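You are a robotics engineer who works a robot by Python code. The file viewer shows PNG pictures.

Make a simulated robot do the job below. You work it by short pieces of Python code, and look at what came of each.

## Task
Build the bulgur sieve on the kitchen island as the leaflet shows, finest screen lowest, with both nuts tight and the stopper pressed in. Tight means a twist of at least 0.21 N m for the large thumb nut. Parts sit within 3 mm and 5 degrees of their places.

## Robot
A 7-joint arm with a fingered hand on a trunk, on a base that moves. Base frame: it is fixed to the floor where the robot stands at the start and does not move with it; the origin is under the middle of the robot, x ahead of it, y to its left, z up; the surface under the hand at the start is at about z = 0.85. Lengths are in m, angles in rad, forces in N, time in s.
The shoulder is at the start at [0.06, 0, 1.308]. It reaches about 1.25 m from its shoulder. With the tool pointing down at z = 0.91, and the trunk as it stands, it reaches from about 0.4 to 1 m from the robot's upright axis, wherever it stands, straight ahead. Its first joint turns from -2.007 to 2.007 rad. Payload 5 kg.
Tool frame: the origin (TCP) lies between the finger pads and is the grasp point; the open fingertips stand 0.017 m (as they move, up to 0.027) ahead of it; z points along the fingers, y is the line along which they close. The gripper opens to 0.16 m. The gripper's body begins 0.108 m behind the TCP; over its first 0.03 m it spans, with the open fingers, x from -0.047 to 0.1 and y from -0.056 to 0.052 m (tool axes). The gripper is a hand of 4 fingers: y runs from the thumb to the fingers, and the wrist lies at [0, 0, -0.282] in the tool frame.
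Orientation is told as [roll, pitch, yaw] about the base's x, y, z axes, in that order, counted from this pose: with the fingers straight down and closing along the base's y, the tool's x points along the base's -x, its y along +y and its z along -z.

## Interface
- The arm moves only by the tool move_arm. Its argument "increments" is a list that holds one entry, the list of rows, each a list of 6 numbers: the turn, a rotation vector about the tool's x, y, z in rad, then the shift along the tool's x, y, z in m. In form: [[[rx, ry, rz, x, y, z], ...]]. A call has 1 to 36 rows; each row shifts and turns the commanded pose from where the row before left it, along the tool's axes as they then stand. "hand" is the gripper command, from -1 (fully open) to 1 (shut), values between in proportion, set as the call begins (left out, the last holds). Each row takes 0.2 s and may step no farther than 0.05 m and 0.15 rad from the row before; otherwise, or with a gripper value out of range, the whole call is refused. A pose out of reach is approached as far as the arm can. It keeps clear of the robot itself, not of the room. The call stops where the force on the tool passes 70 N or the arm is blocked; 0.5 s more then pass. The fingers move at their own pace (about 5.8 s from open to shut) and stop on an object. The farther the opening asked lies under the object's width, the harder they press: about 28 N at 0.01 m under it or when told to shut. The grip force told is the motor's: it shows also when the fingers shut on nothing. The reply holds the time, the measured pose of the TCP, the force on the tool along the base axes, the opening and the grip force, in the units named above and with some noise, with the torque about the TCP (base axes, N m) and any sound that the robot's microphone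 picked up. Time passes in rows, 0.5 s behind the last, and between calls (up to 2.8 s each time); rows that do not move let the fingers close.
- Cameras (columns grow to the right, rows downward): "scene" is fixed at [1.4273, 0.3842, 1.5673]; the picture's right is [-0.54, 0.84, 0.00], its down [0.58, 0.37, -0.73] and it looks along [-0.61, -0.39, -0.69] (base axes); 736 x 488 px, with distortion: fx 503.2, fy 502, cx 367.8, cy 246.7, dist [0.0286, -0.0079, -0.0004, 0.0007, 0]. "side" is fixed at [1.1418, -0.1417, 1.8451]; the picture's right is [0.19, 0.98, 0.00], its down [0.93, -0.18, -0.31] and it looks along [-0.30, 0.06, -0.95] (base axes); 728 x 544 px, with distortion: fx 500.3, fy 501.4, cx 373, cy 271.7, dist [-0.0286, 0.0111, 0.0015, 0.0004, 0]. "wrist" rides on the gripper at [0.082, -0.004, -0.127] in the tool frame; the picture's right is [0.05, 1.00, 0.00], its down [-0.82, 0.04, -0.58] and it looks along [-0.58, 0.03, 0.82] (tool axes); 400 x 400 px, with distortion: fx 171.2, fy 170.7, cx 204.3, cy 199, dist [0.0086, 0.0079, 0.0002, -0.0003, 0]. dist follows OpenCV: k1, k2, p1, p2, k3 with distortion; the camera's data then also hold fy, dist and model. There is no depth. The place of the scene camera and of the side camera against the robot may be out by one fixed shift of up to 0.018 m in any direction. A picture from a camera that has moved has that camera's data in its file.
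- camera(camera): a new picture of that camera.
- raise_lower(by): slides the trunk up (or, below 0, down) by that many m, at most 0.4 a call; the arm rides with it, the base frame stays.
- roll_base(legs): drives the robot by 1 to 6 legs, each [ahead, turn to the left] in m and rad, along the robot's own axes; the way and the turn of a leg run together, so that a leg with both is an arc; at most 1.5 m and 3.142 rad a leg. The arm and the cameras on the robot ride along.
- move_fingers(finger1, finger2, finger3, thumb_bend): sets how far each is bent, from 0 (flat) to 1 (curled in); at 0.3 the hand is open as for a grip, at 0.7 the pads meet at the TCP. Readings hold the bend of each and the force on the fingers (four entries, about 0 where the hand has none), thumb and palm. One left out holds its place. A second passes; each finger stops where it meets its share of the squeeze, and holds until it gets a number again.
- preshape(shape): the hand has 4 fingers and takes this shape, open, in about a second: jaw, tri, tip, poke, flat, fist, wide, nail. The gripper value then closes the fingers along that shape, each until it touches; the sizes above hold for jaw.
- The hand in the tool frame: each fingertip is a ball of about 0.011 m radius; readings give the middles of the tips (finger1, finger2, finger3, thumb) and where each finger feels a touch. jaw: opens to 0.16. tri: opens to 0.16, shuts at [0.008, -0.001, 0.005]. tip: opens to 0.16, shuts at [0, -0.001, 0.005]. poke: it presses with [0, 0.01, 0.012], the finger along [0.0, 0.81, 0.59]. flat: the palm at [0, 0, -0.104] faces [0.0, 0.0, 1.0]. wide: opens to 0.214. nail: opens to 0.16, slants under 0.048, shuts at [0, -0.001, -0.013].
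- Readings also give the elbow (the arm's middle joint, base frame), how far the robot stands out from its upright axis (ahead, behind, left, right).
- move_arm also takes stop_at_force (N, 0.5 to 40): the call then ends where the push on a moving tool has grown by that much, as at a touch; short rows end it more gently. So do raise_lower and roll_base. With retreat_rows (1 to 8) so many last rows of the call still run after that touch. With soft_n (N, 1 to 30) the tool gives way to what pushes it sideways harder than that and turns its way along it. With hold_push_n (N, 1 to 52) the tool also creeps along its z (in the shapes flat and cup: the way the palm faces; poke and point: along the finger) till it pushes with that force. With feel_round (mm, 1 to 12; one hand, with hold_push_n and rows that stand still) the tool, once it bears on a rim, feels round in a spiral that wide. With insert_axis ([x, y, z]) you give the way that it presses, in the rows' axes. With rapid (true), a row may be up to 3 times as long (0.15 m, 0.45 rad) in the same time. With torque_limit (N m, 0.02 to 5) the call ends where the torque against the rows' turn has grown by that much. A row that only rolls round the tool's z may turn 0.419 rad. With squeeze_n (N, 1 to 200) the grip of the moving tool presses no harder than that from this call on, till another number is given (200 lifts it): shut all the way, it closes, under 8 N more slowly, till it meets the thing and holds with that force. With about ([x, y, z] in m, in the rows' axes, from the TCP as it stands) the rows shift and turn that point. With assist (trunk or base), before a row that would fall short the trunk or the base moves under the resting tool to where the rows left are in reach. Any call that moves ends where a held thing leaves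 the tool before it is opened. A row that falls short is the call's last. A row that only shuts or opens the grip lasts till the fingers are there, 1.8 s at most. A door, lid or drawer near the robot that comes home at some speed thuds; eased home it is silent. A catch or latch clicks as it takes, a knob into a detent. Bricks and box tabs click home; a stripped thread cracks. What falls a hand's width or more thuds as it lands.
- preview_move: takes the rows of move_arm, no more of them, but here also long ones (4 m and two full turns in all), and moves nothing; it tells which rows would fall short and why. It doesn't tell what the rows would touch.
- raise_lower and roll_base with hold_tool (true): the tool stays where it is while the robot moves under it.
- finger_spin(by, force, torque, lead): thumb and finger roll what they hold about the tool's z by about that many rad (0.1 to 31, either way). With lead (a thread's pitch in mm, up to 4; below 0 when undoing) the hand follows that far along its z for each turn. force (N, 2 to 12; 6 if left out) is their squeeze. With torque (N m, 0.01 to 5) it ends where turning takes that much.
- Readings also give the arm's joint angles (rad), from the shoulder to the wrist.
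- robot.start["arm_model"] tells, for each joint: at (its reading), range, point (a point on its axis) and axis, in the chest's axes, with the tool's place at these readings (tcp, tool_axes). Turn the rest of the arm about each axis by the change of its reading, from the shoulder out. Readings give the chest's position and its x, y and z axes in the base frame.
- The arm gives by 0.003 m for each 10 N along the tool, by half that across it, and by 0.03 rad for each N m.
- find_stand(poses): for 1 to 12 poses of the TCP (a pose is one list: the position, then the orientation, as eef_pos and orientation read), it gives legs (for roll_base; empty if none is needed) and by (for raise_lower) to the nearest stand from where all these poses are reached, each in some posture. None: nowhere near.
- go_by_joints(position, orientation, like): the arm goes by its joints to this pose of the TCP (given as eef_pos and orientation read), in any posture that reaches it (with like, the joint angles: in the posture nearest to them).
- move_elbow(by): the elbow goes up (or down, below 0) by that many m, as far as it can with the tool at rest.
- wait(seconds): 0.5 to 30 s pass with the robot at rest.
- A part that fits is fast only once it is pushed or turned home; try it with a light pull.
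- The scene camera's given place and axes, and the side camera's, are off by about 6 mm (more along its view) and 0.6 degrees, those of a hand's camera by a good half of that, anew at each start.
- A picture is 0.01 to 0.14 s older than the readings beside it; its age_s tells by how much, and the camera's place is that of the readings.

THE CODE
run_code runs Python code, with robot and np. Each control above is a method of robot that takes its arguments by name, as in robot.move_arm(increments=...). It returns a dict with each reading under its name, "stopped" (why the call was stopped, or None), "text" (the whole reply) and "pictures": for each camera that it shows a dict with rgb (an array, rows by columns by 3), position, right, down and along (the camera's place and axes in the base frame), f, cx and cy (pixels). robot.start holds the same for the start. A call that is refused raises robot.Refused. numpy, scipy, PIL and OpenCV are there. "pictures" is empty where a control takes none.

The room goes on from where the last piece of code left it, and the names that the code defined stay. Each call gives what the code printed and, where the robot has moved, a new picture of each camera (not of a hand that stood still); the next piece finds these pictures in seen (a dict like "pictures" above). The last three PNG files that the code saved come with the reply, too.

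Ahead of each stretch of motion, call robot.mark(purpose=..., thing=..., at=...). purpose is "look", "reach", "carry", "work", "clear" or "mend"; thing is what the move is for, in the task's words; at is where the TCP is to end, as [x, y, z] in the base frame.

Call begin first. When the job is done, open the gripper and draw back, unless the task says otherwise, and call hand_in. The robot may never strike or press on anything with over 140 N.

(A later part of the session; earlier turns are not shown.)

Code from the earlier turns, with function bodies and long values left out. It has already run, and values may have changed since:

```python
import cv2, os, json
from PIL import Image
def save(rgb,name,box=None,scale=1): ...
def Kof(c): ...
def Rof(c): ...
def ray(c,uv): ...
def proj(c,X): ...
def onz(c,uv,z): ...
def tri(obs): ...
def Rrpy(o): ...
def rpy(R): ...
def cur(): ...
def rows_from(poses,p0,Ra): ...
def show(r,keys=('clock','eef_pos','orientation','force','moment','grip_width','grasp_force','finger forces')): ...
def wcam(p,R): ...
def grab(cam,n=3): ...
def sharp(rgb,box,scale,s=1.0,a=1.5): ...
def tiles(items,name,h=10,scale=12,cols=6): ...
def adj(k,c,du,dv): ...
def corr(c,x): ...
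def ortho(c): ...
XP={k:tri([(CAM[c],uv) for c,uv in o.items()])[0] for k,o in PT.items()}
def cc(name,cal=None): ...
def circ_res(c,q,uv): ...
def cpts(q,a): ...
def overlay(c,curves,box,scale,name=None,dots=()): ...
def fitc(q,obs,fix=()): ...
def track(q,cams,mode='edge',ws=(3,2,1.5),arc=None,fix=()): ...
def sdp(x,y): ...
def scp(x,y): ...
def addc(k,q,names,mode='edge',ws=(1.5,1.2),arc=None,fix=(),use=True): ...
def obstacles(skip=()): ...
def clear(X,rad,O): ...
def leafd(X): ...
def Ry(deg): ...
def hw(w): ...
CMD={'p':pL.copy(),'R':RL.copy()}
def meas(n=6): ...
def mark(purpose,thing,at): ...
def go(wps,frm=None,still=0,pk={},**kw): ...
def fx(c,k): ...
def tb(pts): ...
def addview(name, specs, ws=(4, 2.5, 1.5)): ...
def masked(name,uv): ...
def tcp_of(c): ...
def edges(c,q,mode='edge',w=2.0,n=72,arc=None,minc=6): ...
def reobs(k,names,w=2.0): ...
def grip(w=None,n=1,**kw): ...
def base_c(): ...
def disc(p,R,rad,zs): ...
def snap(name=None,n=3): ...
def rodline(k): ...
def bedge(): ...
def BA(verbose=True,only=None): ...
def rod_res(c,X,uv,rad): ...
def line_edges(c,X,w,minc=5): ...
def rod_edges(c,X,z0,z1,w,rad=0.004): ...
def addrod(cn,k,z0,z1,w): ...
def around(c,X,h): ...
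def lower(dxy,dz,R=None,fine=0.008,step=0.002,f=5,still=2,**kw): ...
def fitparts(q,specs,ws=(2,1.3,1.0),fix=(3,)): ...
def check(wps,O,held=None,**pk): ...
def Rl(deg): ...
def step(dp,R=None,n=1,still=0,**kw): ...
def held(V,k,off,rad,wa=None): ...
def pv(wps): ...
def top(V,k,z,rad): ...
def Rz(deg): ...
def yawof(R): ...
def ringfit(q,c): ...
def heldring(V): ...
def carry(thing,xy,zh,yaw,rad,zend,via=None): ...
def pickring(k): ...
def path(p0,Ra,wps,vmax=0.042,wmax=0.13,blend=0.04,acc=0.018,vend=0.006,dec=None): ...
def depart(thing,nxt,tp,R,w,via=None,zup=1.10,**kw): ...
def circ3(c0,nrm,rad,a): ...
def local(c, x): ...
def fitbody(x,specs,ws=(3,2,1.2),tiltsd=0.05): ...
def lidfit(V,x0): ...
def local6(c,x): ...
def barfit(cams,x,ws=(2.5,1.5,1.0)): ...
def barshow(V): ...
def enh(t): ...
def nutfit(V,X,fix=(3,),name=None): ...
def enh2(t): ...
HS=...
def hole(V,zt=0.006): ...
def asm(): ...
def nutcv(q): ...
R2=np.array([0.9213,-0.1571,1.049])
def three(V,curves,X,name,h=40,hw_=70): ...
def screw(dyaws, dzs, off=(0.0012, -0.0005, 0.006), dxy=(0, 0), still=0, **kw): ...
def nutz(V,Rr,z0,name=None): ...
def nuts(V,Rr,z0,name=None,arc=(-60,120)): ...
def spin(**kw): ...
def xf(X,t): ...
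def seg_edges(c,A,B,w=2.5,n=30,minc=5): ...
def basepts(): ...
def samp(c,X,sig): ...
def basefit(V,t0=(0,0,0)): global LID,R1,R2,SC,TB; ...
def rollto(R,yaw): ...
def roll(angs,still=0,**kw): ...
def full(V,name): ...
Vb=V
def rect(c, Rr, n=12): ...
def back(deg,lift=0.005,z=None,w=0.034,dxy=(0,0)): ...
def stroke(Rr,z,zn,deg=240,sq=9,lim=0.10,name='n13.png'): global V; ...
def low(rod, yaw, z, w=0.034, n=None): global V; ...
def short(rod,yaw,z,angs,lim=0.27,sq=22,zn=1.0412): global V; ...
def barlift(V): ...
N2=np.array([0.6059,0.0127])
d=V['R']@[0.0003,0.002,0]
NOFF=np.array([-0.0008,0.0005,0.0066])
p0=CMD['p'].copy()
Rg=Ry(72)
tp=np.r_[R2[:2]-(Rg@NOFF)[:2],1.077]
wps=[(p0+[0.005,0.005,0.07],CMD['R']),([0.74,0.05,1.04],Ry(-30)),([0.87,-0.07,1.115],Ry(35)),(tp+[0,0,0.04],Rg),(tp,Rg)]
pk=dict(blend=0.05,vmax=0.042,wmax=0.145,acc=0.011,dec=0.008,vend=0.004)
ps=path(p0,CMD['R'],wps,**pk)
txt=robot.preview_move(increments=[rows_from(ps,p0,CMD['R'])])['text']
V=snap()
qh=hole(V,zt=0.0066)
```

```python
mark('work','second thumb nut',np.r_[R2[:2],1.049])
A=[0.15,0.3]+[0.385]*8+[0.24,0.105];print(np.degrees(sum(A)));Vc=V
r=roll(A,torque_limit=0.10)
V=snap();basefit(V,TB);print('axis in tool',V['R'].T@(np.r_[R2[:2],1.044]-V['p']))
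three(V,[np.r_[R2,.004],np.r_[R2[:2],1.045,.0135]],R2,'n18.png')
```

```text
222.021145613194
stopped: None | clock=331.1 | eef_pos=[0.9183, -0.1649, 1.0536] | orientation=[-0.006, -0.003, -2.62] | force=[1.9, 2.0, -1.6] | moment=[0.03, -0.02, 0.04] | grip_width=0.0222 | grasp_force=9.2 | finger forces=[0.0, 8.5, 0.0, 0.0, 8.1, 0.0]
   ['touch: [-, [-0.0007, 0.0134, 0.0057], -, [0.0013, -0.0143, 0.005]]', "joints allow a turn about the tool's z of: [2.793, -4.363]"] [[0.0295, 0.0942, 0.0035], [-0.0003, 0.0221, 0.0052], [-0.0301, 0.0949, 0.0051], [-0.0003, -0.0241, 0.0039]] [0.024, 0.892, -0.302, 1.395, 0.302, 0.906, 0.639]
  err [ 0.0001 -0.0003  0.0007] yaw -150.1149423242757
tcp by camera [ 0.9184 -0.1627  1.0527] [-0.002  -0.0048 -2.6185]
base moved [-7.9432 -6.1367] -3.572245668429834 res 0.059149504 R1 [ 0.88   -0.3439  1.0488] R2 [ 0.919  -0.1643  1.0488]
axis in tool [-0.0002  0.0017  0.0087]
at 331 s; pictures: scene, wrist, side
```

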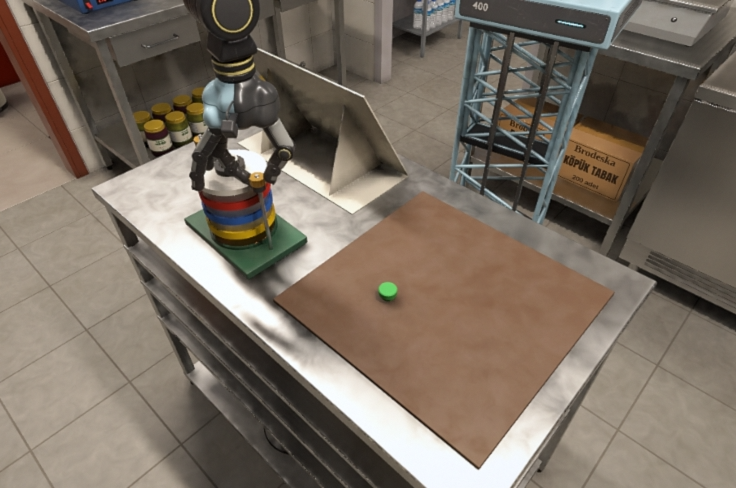

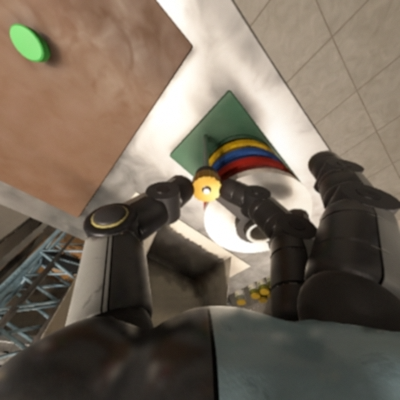

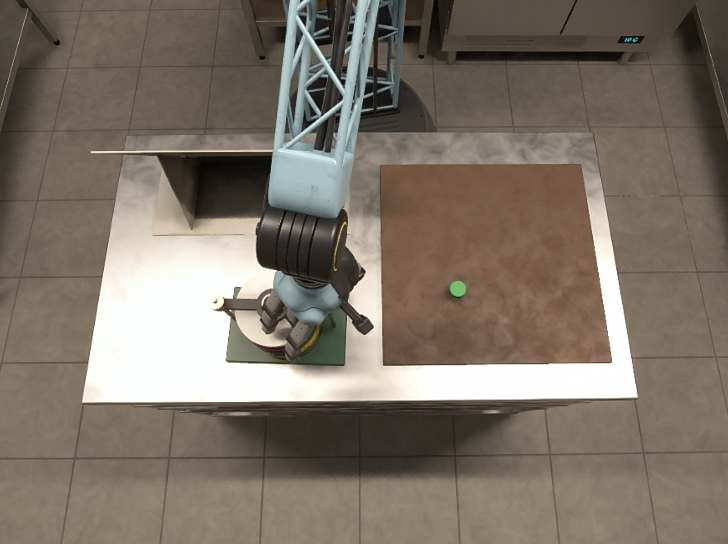

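View /workdir/runs/start0/n18.png

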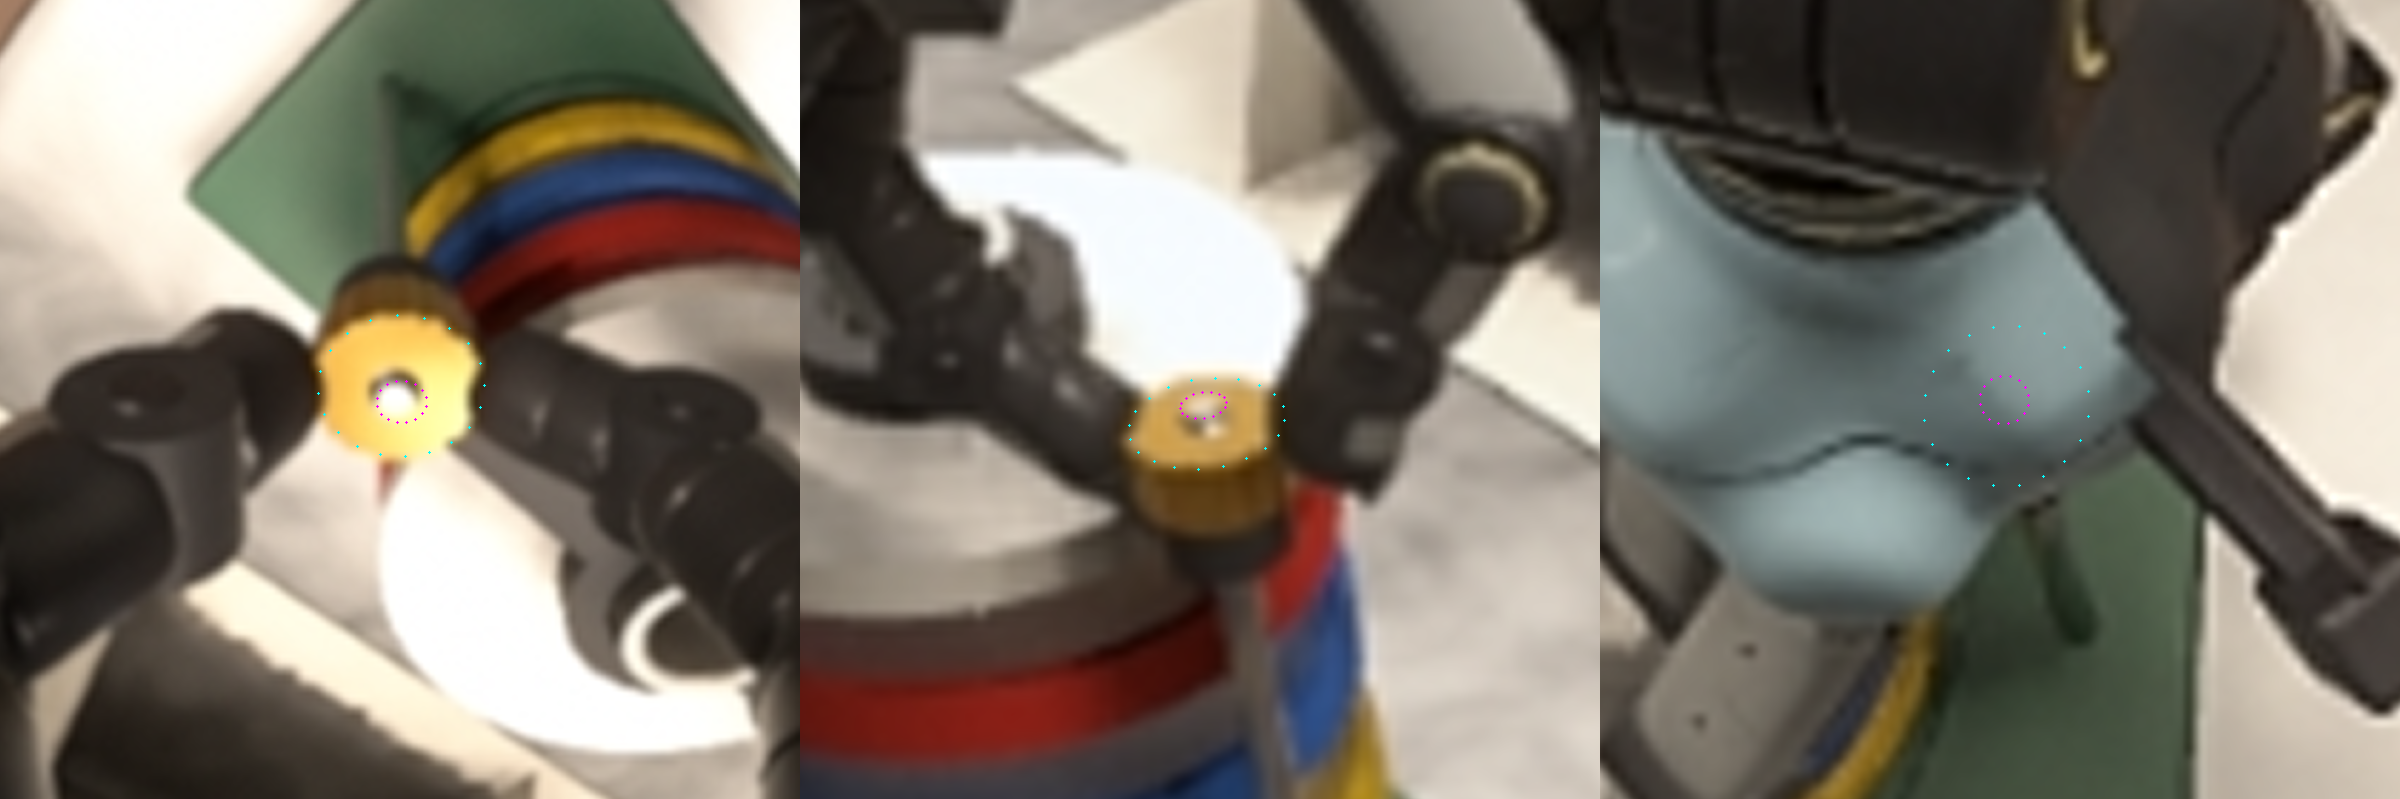

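```python
q=nuts(V,R2,1.0446,arc=(-55,55))
def stroke(rod,z,zn,deg=238,sq=9,lim=0.10,lift=0.004):
    global V
    back(deg,z=z,lift=lift)
    V=snap();basefit(V,TB);Rr=XP[rod];ax=V['R'].T@(np.r_[Rr[:2],1.044]-V['p']);print('axis in tool',ax)
    if np.hypot(ax[0],ax[1]+0.0005)>0.0028 or V['p'][2]<z-0.0015: return None
    r=grip(squeeze_n=sq)
    if r['grip_width']<0.018: return None
    r=roll(A,torque_limit=lim)
    V=snap();basefit(V,TB);Rr=XP[rod];print('axis in tool',V['R'].T@(np.r_[Rr[:2],1.044]-V['p']));nuts(V,Rr,zn,arc=(-55,55))
    Image.fromarray(np.hstack([rect(Vb['s'],R2),rect(Vc['s'],R2),rect(V['s'],R2)])).save('r1.png');return r
A=[0.15,0.3]+[0.375]*9+[0.229,0.1];print(np.degrees(sum(A)))
r=stroke('rod2',1.0508,1.0438,lift=0.002)
```

```text
scene nut top [ 0.919  -0.1643  1.0449  0.013 ] 0.1
238.00666809734398
stopped: None | clock=335.4 | eef_pos=[0.9157, -0.1634, 1.0518] | orientation=[0.004, -0.001, 1.54] | force=[-1.0, 0.4, 0.5] | moment=[-0.05, 0.03, -0.01] | grip_width=0.0332 | grasp_force=0.0 | finger forces=[0.0, 0.0, 0.0, 0.0, 0.0, 0.0]
   ["joints allow a turn about the tool's z of: [6.283, -0.175]"]
tcp by camera [ 0.9172 -0.1642  1.0516] [ 0.0072 -0.0014  1.5407]
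base moved [-7.9825 -6.0112] -3.48422688533636 res 0.037783623 R1 [ 0.8801 -0.3438  1.0488] R2 [ 0.9188 -0.1641  1.0488]
axis in tool [-0.0002 -0.0017  0.0076]
stopped: None | clock=336.8 | eef_pos=[0.916, -0.1659, 1.0502] | orientation=[0.008, -0.001, 1.535] | force=[0.2, 0.8, 0.8] | moment=[0.0, 0.01, -0.02] | grip_width=0.0225 | grasp_force=9.4 | finger forces=[0.1, 7.8, 0.0, 0.0, 7.8, 0.1]
  tips [[0.0301, 0.1126, -0.0046], [-0.0007, 0.02, 0.0062], [-0.0302, 0.1121, -0.0043], [0.0, -0.0255, 0.0038]] [0.13, 0.65, 0.13, 0.64]
   ['mean force: [0.09, 0.26, 0.07]', 'touch: [-, [-0.0004, 0.0126, 0.0061], -, [-0.0019, -0.0143, 0.004]]']
stopped: stopped in row 6: the torque grew by the amount asked; the commanded pose is now the measured one | clock=338.5 | eef_pos=[0.9241, -0.1609, 1.0521] | orientation=[0.007, -0.006, 0.169] | force=[6.3, 5.3, -1.3] | moment=[0.03, -0.05, -0.11] | grip_width=0.0194 | grasp_force=8.9 | finger forces=[0.1, 8.8, 0.0, 0.0, 2.3, 0.0]
   ['touch: [-, [0.0043, 0.0112, 0.0063], -, [0.0058, -0.0089, 0.0037]]', "joints allow a turn about the tool's z of: [5.585, -1.571]", 'stopped in row 6: the torque grew by the amount asked; the commanded pose is now the measured one'] [[0.0297, 0.0964, 0.0041], [0.0001, 0.0176, 0.0061], [-0.0301, 0.0943, 0.0053], [0.0003, -0.0182, 0.0024]] [0.422, 0.906, 0.354, 1.386, -0.344, 0.906, -1.723]
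  err [0.0059 0.0037 0.0013] yaw 9.682986737710912
tcp by camera [ 0.9245 -0.1602  1.0514] [ 0.0074 -0.0087  0.1705]
base moved [-11.5493  -4.3129] -1.153125193768771 res 0.06232643 R1 [ 0.8802 -0.3428  1.0488] R2 [ 0.9116 -0.1617  1.0488]
axis in tool [0.0131 0.0007 0.0073]
scene nut top [ 0.9116 -0.1617  1.0442  0.013 ] 0.07
at 338 s; pictures: scene, wrist, side, r1.png
```

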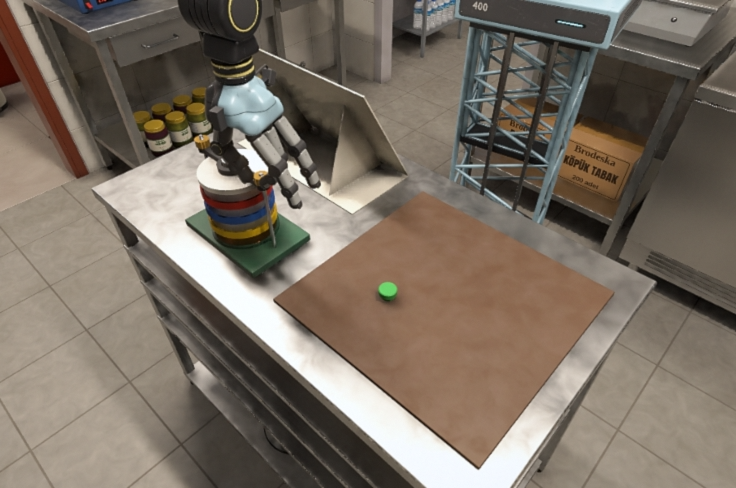

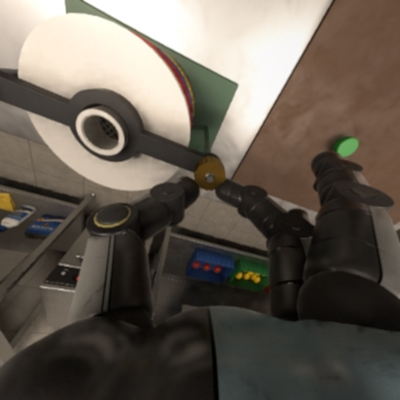

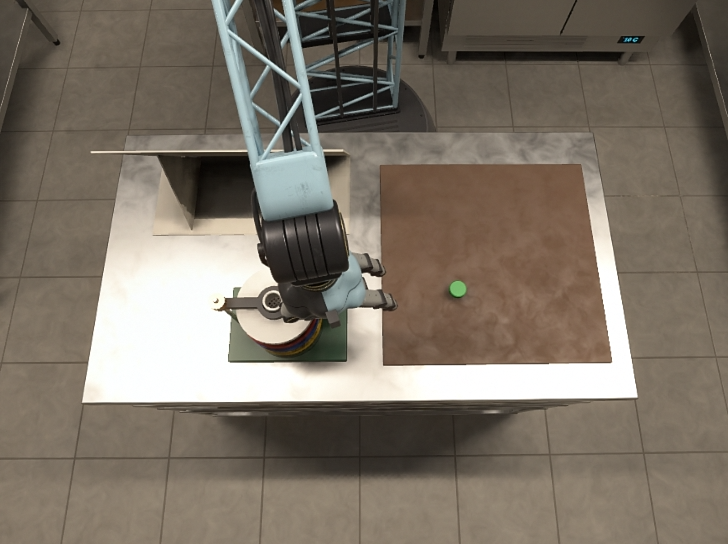

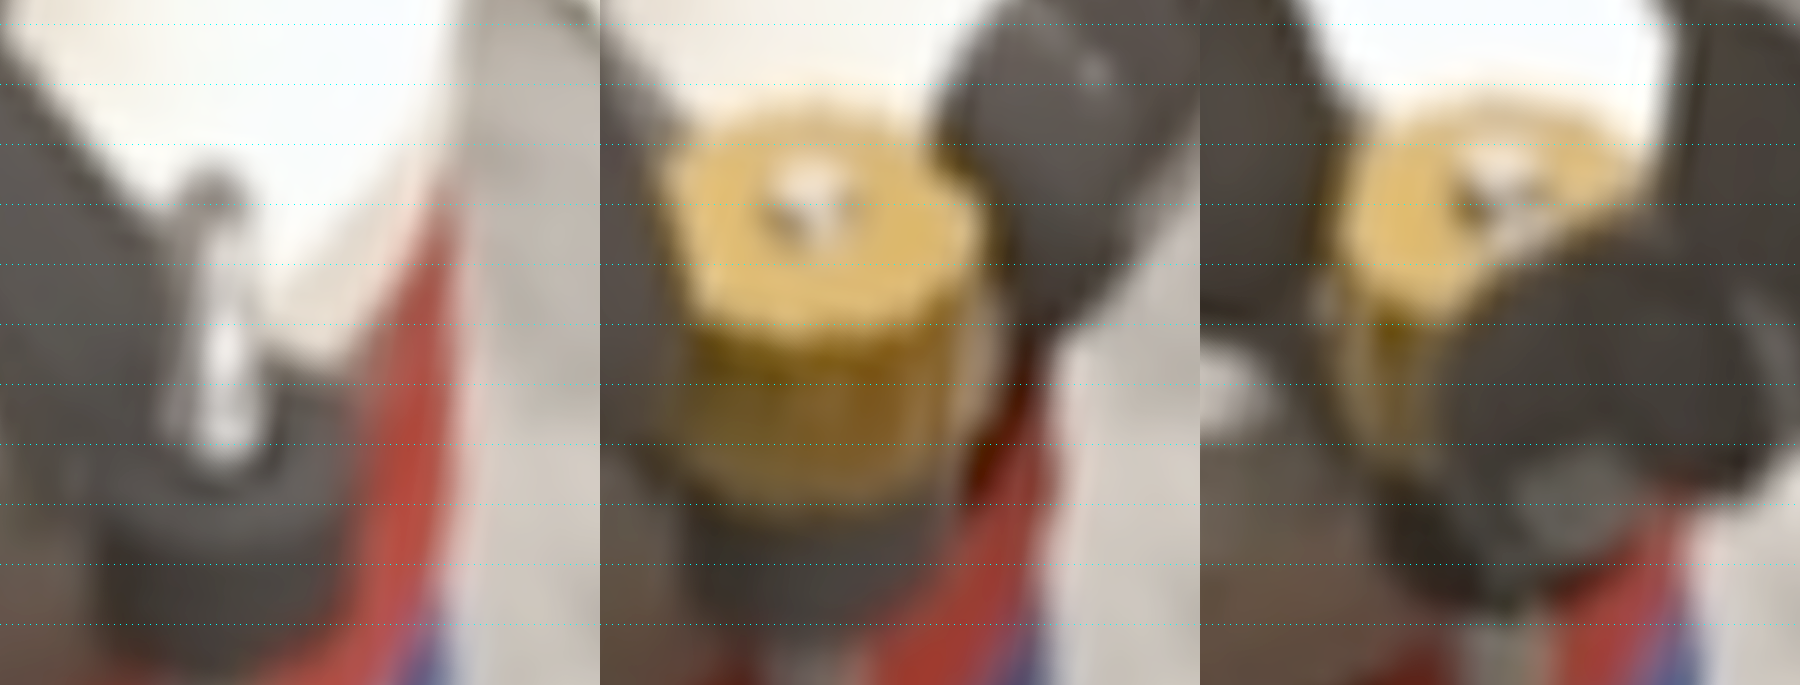

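```python
mark('mend','second thumb nut',np.r_[R2[:2],1.051])
r=grip(0.034)
V=snap();basefit(V,TB);p,Rm=cur()
CMD['p']=(V['p']+p+[0.001,0.001,0])/2;CMD['R']=Rrpy((np.array(rpy(V['R']))+np.array(r['orientation']))/2-[0.001,0,0]);print(CMD)
r=step(np.r_[R2[:2],1.0512]-CMD['p'],R=Ry(yawof(Rm)),n=3)
V=snap();basefit(V,TB);print('axis in tool',V['R'].T@(np.r_[R2[:2],1.044]-V['p']));full(V,'n19.png')
three(V,[np.r_[R2,.004],np.r_[R2[:2],1.0445,.0135]],R2,'n18.png')
```

```text
stopped: None | clock=341.3 | eef_pos=[0.9251, -0.1589, 1.0517] | orientation=[0.004, -0.01, 0.153] | force=[0.4, 0.7, -0.1] | moment=[0.0, -0.03, 0.0] | grip_width=0.0342 | grasp_force=0.0 | finger forces=[0.0, 0.1, 0.0, 0.1, 0.0, 0.0]
  tips [[0.03, 0.1234, -0.0138], [-0.0002, 0.027, 0.0063], [-0.0306, 0.1229, -0.0147], [-0.0003, -0.0286, 0.0035]] [0.02, 0.62, 0.03, 0.62]
   ['mean force: [0.85, 0.67, 0.47]']
tcp by camera [ 0.9276 -0.16    1.0515] [ 0.0072 -0.0119  0.1515]
base moved [-11.6165  -4.3451] -1.2199811197893546 res 0.0722816 R1 [ 0.88   -0.3428  1.0488] R2 [ 0.9116 -0.1618  1.0488]
{'p': array([ 0.9268, -0.159 ,  1.0516]), 'R': array([[-0.9884, -0.1517,  0.0101],
       [-0.1516,  0.9884,  0.0062],
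       [-0.011 ,  0.0046, -0.9999]])}
stopped: None | clock=342.3 | eef_pos=[0.9049, -0.1666, 1.0517] | orientation=[0.0, 0.0, 0.176] | force=[0.2, 0.5, 0.1] | moment=[-0.02, 0.01, -0.02] | grip_width=0.0346 | grasp_force=0.0 | finger forces=[0.0, 0.2, 0.0, 0.0, 0.0, 0.0]
   ['touch: [-, [-0.0023, 0.0183, 0.0065], -, -]'] [[0.03, 0.1255, -0.0151], [-0.0002, 0.027, 0.0063], [-0.0297, 0.1237, -0.0154], [-0.0003, -0.0286, 0.0035]]
tcp by camera [ 0.9074 -0.1663  1.0506] [ 0.0036 -0.0008  0.175 ]
base moved [-11.6657  -4.3258] -0.9911618077332511 res 0.0677886 R1 [ 0.8803 -0.3429  1.0488] R2 [ 0.9112 -0.1617  1.0488]
axis in tool [-0.0046  0.0039  0.0066]
at 342 s; pictures: scene, wrist, side
```

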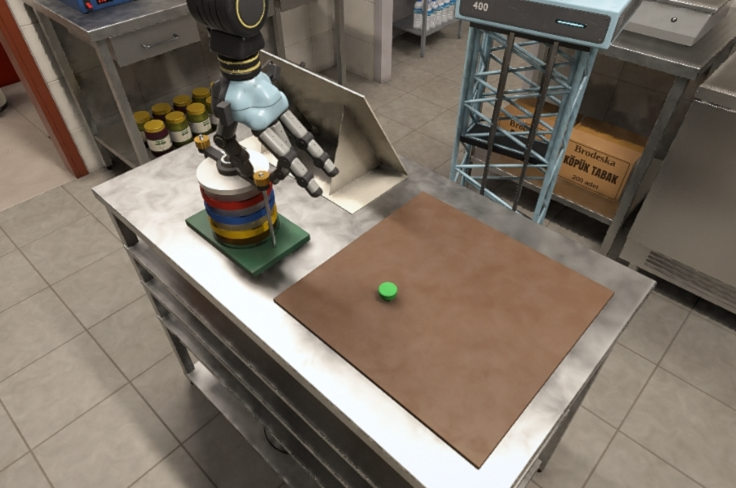

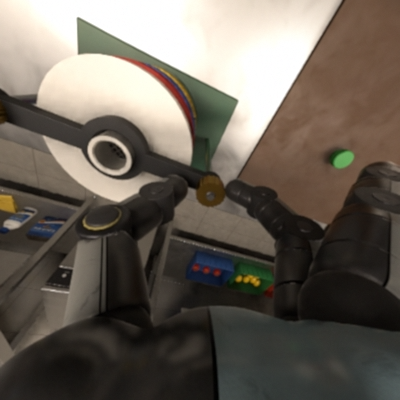

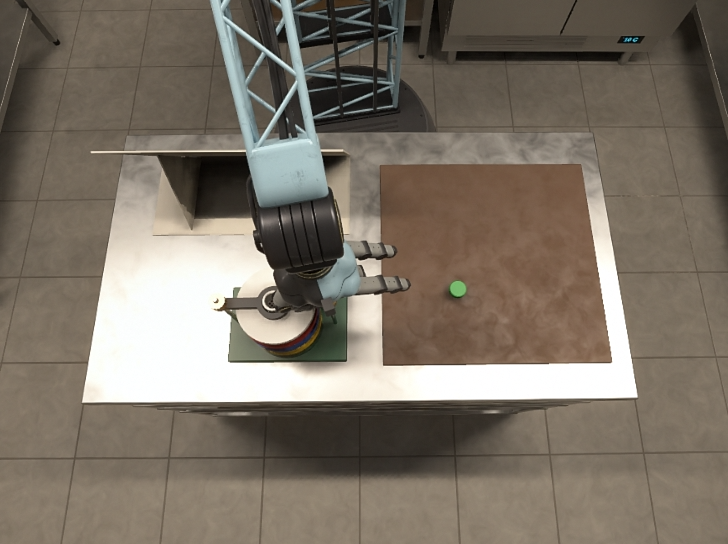

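View /workdir/runs/start0/n19.png

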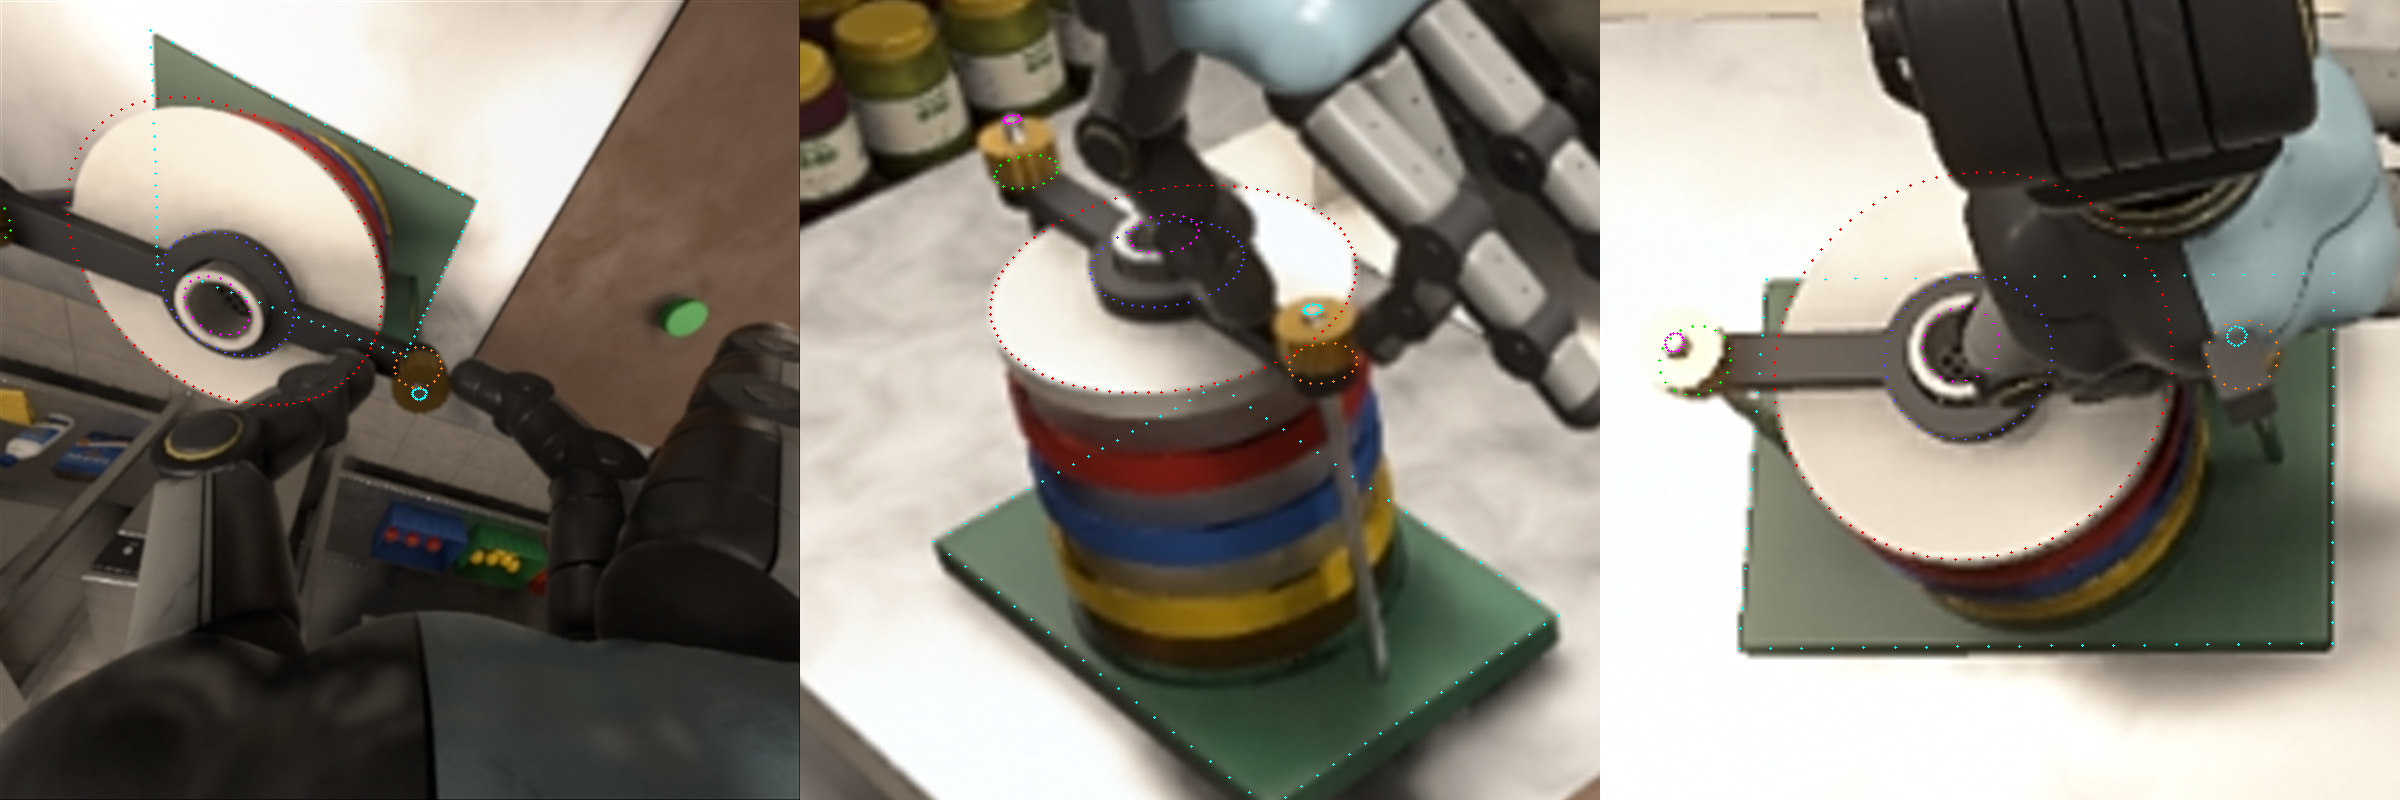

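```python
R2b=np.array([0.9189,-0.1642,1.0488])
V=snap();t=basefit(V,TB)
q=nuts(V,R2,1.0446,arc=(-55,55))
Image.fromarray(np.hstack([rect(Vb['s'],R2b),rect(Vc['s'],R2b),rect(V['s'],R2)])).save('r1.png')
def rect2(c,Rr): 
    d=c['position'][:2]-Rr[:2];d/=np.linalg.norm(d);u=np.array([-d[1],d[0],0]);n=8
    a=np.arange(-.05,.025,1e-3/n);z=np.arange(1.085,0.995,-1e-3/n);aa,zz=np.meshgrid(a,z)
    X=np.r_[Rr[:2],0]+aa.reshape(-1,1)*u+zz.reshape(-1,1)*[0,0,1];p=proj(c,X).astype(np.float32)
    im=cv2.remap(np.ascontiguousarray(c['rgb']),p[:,0].reshape(aa.shape),p[:,1].reshape(aa.shape),cv2.INTER_CUBIC)
    im=np.clip(255*(np.clip(im-15.,0,255)/150.)**0.8,0,255).astype(np.uint8)
    for zt in np.arange(1.0,1.081,.005): im[int((1.085-zt)*1000*n),::6]=(0,255,255)
    return im
Image.fromarray(np.hstack([rect2(Vb['s'],R2b),rect2(Vc['s'],R2b),rect2(V['s'],R2)])).save('r1.png')
```

```text
tcp by camera [ 0.9074 -0.1663  1.0506] [ 0.0036 -0.0008  0.175 ]
base moved [-11.6633  -4.2977] -0.9958822897090368 res 0.06777167 R1 [ 0.8803 -0.3428  1.0488] R2 [ 0.9112 -0.1616  1.0488]
scene nut top [ 0.9112 -0.1616  1.044   0.013 ] 0.09
at 342 s; pictures: r1.png
```

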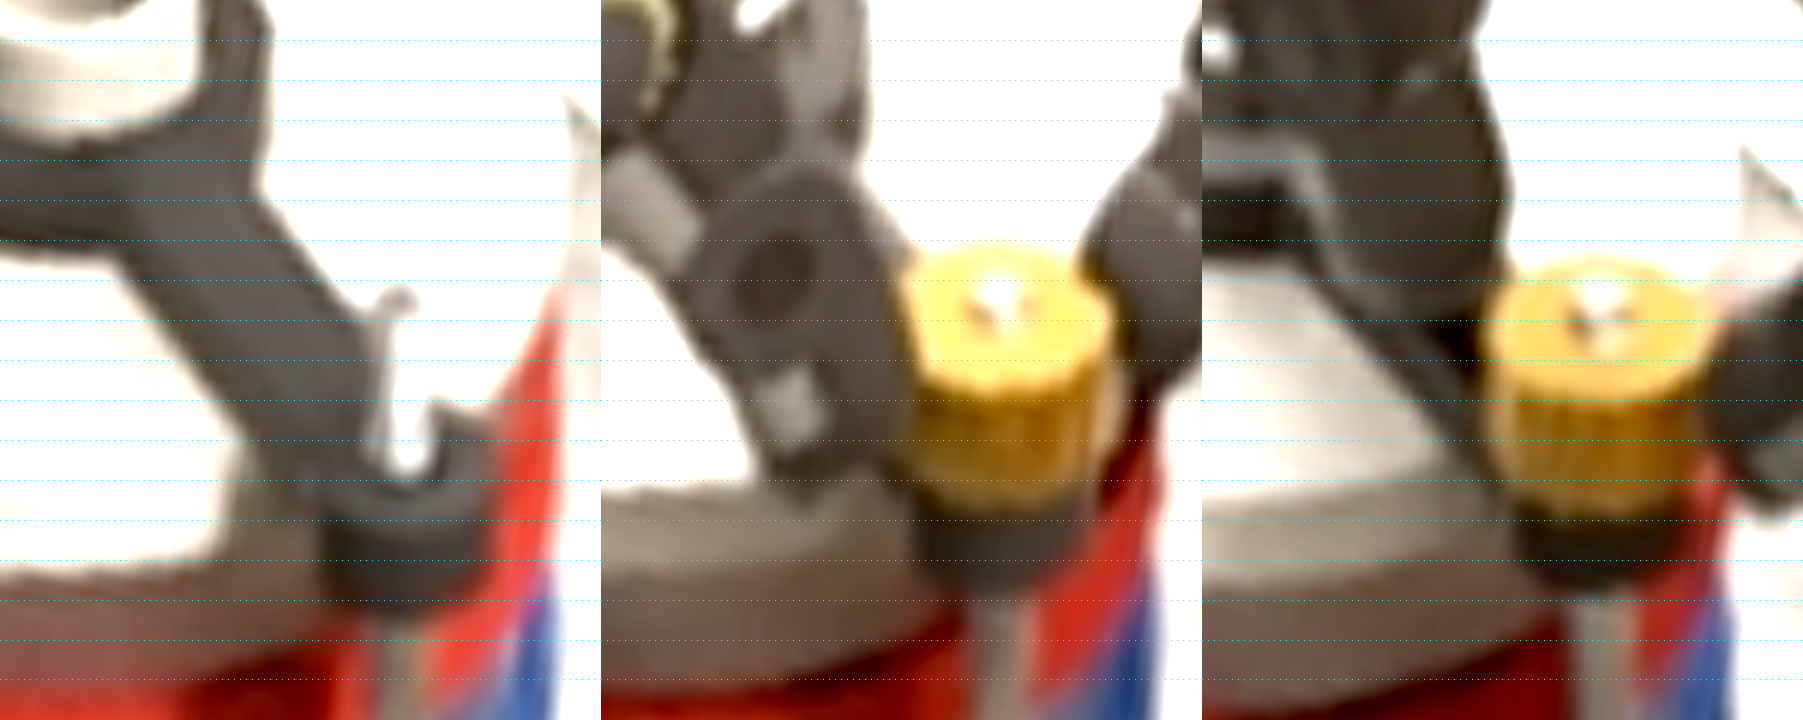

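View /workdir/runs/start0/r1.png

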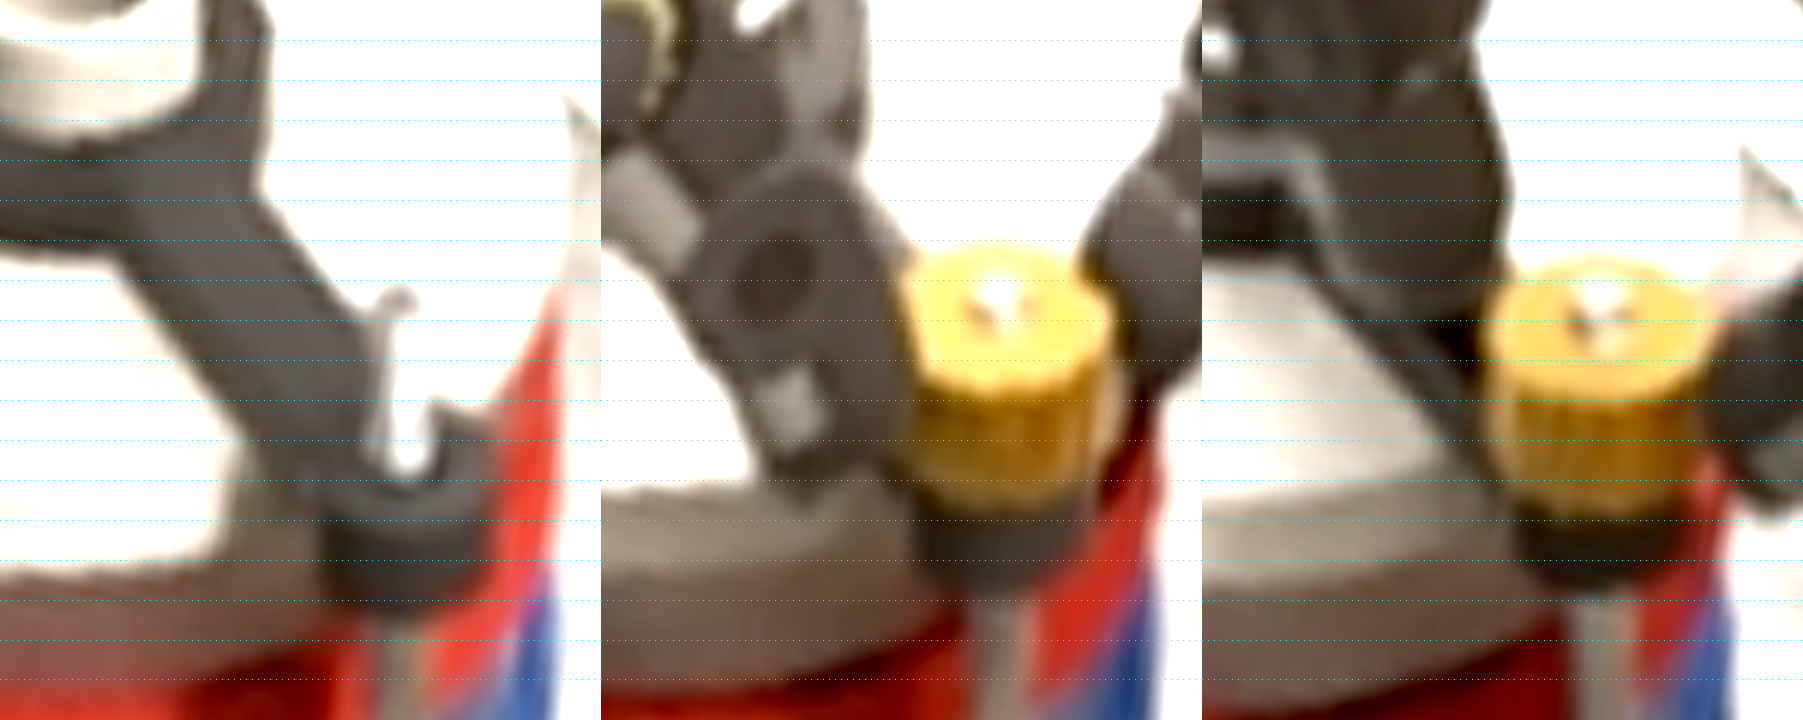

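```python
CMD['p']=np.array([0.9070,-0.1660,1.0511]);p0=CMD['p'].copy()
mark('work','second thumb nut',np.r_[R2[:2],1.043])
wps=[(np.r_[R2[:2]-0.001,1.0565],Ry(6)),(np.r_[R2[:2],1.0565],Ry(-47)),(np.r_[R2[:2],1.0465],Ry(-52))]
r=go(wps,pk=dict(blend=0.003,vmax=0.012,wmax=0.145,acc=0.007,dec=0.004,vend=0.003),hand=hw(0.034))
V=snap();basefit(V,TB);print('axis in tool',V['R'].T@(np.r_[R2[:2],1.04]-V['p']))
three(V,[np.r_[R2,.0031],np.r_[R2[:2],1.044,.0135]],R2,'n18.png')
```

```text
stopped: None | clock=344.6 | eef_pos=[0.9096, -0.1612, 1.0464] | orientation=[-0.003, 0.01, -0.883] | force=[0.7, -0.3, -0.5] | moment=[-0.03, -0.01, 0.03] | grip_width=0.0346 | grasp_force=0.0 | finger forces=[0.0, 0.0, 0.1, 0.1, 0.1, 0.0]
  rows 10 err [-0.0016  0.0004 -0.0001] [0.0059 0.0086 0.0246]
tcp by camera [ 0.9114 -0.1615  1.0464] [-0.0016  0.0082 -0.8829]
base moved [-11.5959  -4.3699] -1.0361294299049704 res 0.06592989 R1 [ 0.8803 -0.3429  1.0488] R2 [ 0.9113 -0.1617  1.0488]
axis in tool [-0.0001 -0.0002  0.0064]
at 345 s; pictures: scene, wrist, side
```

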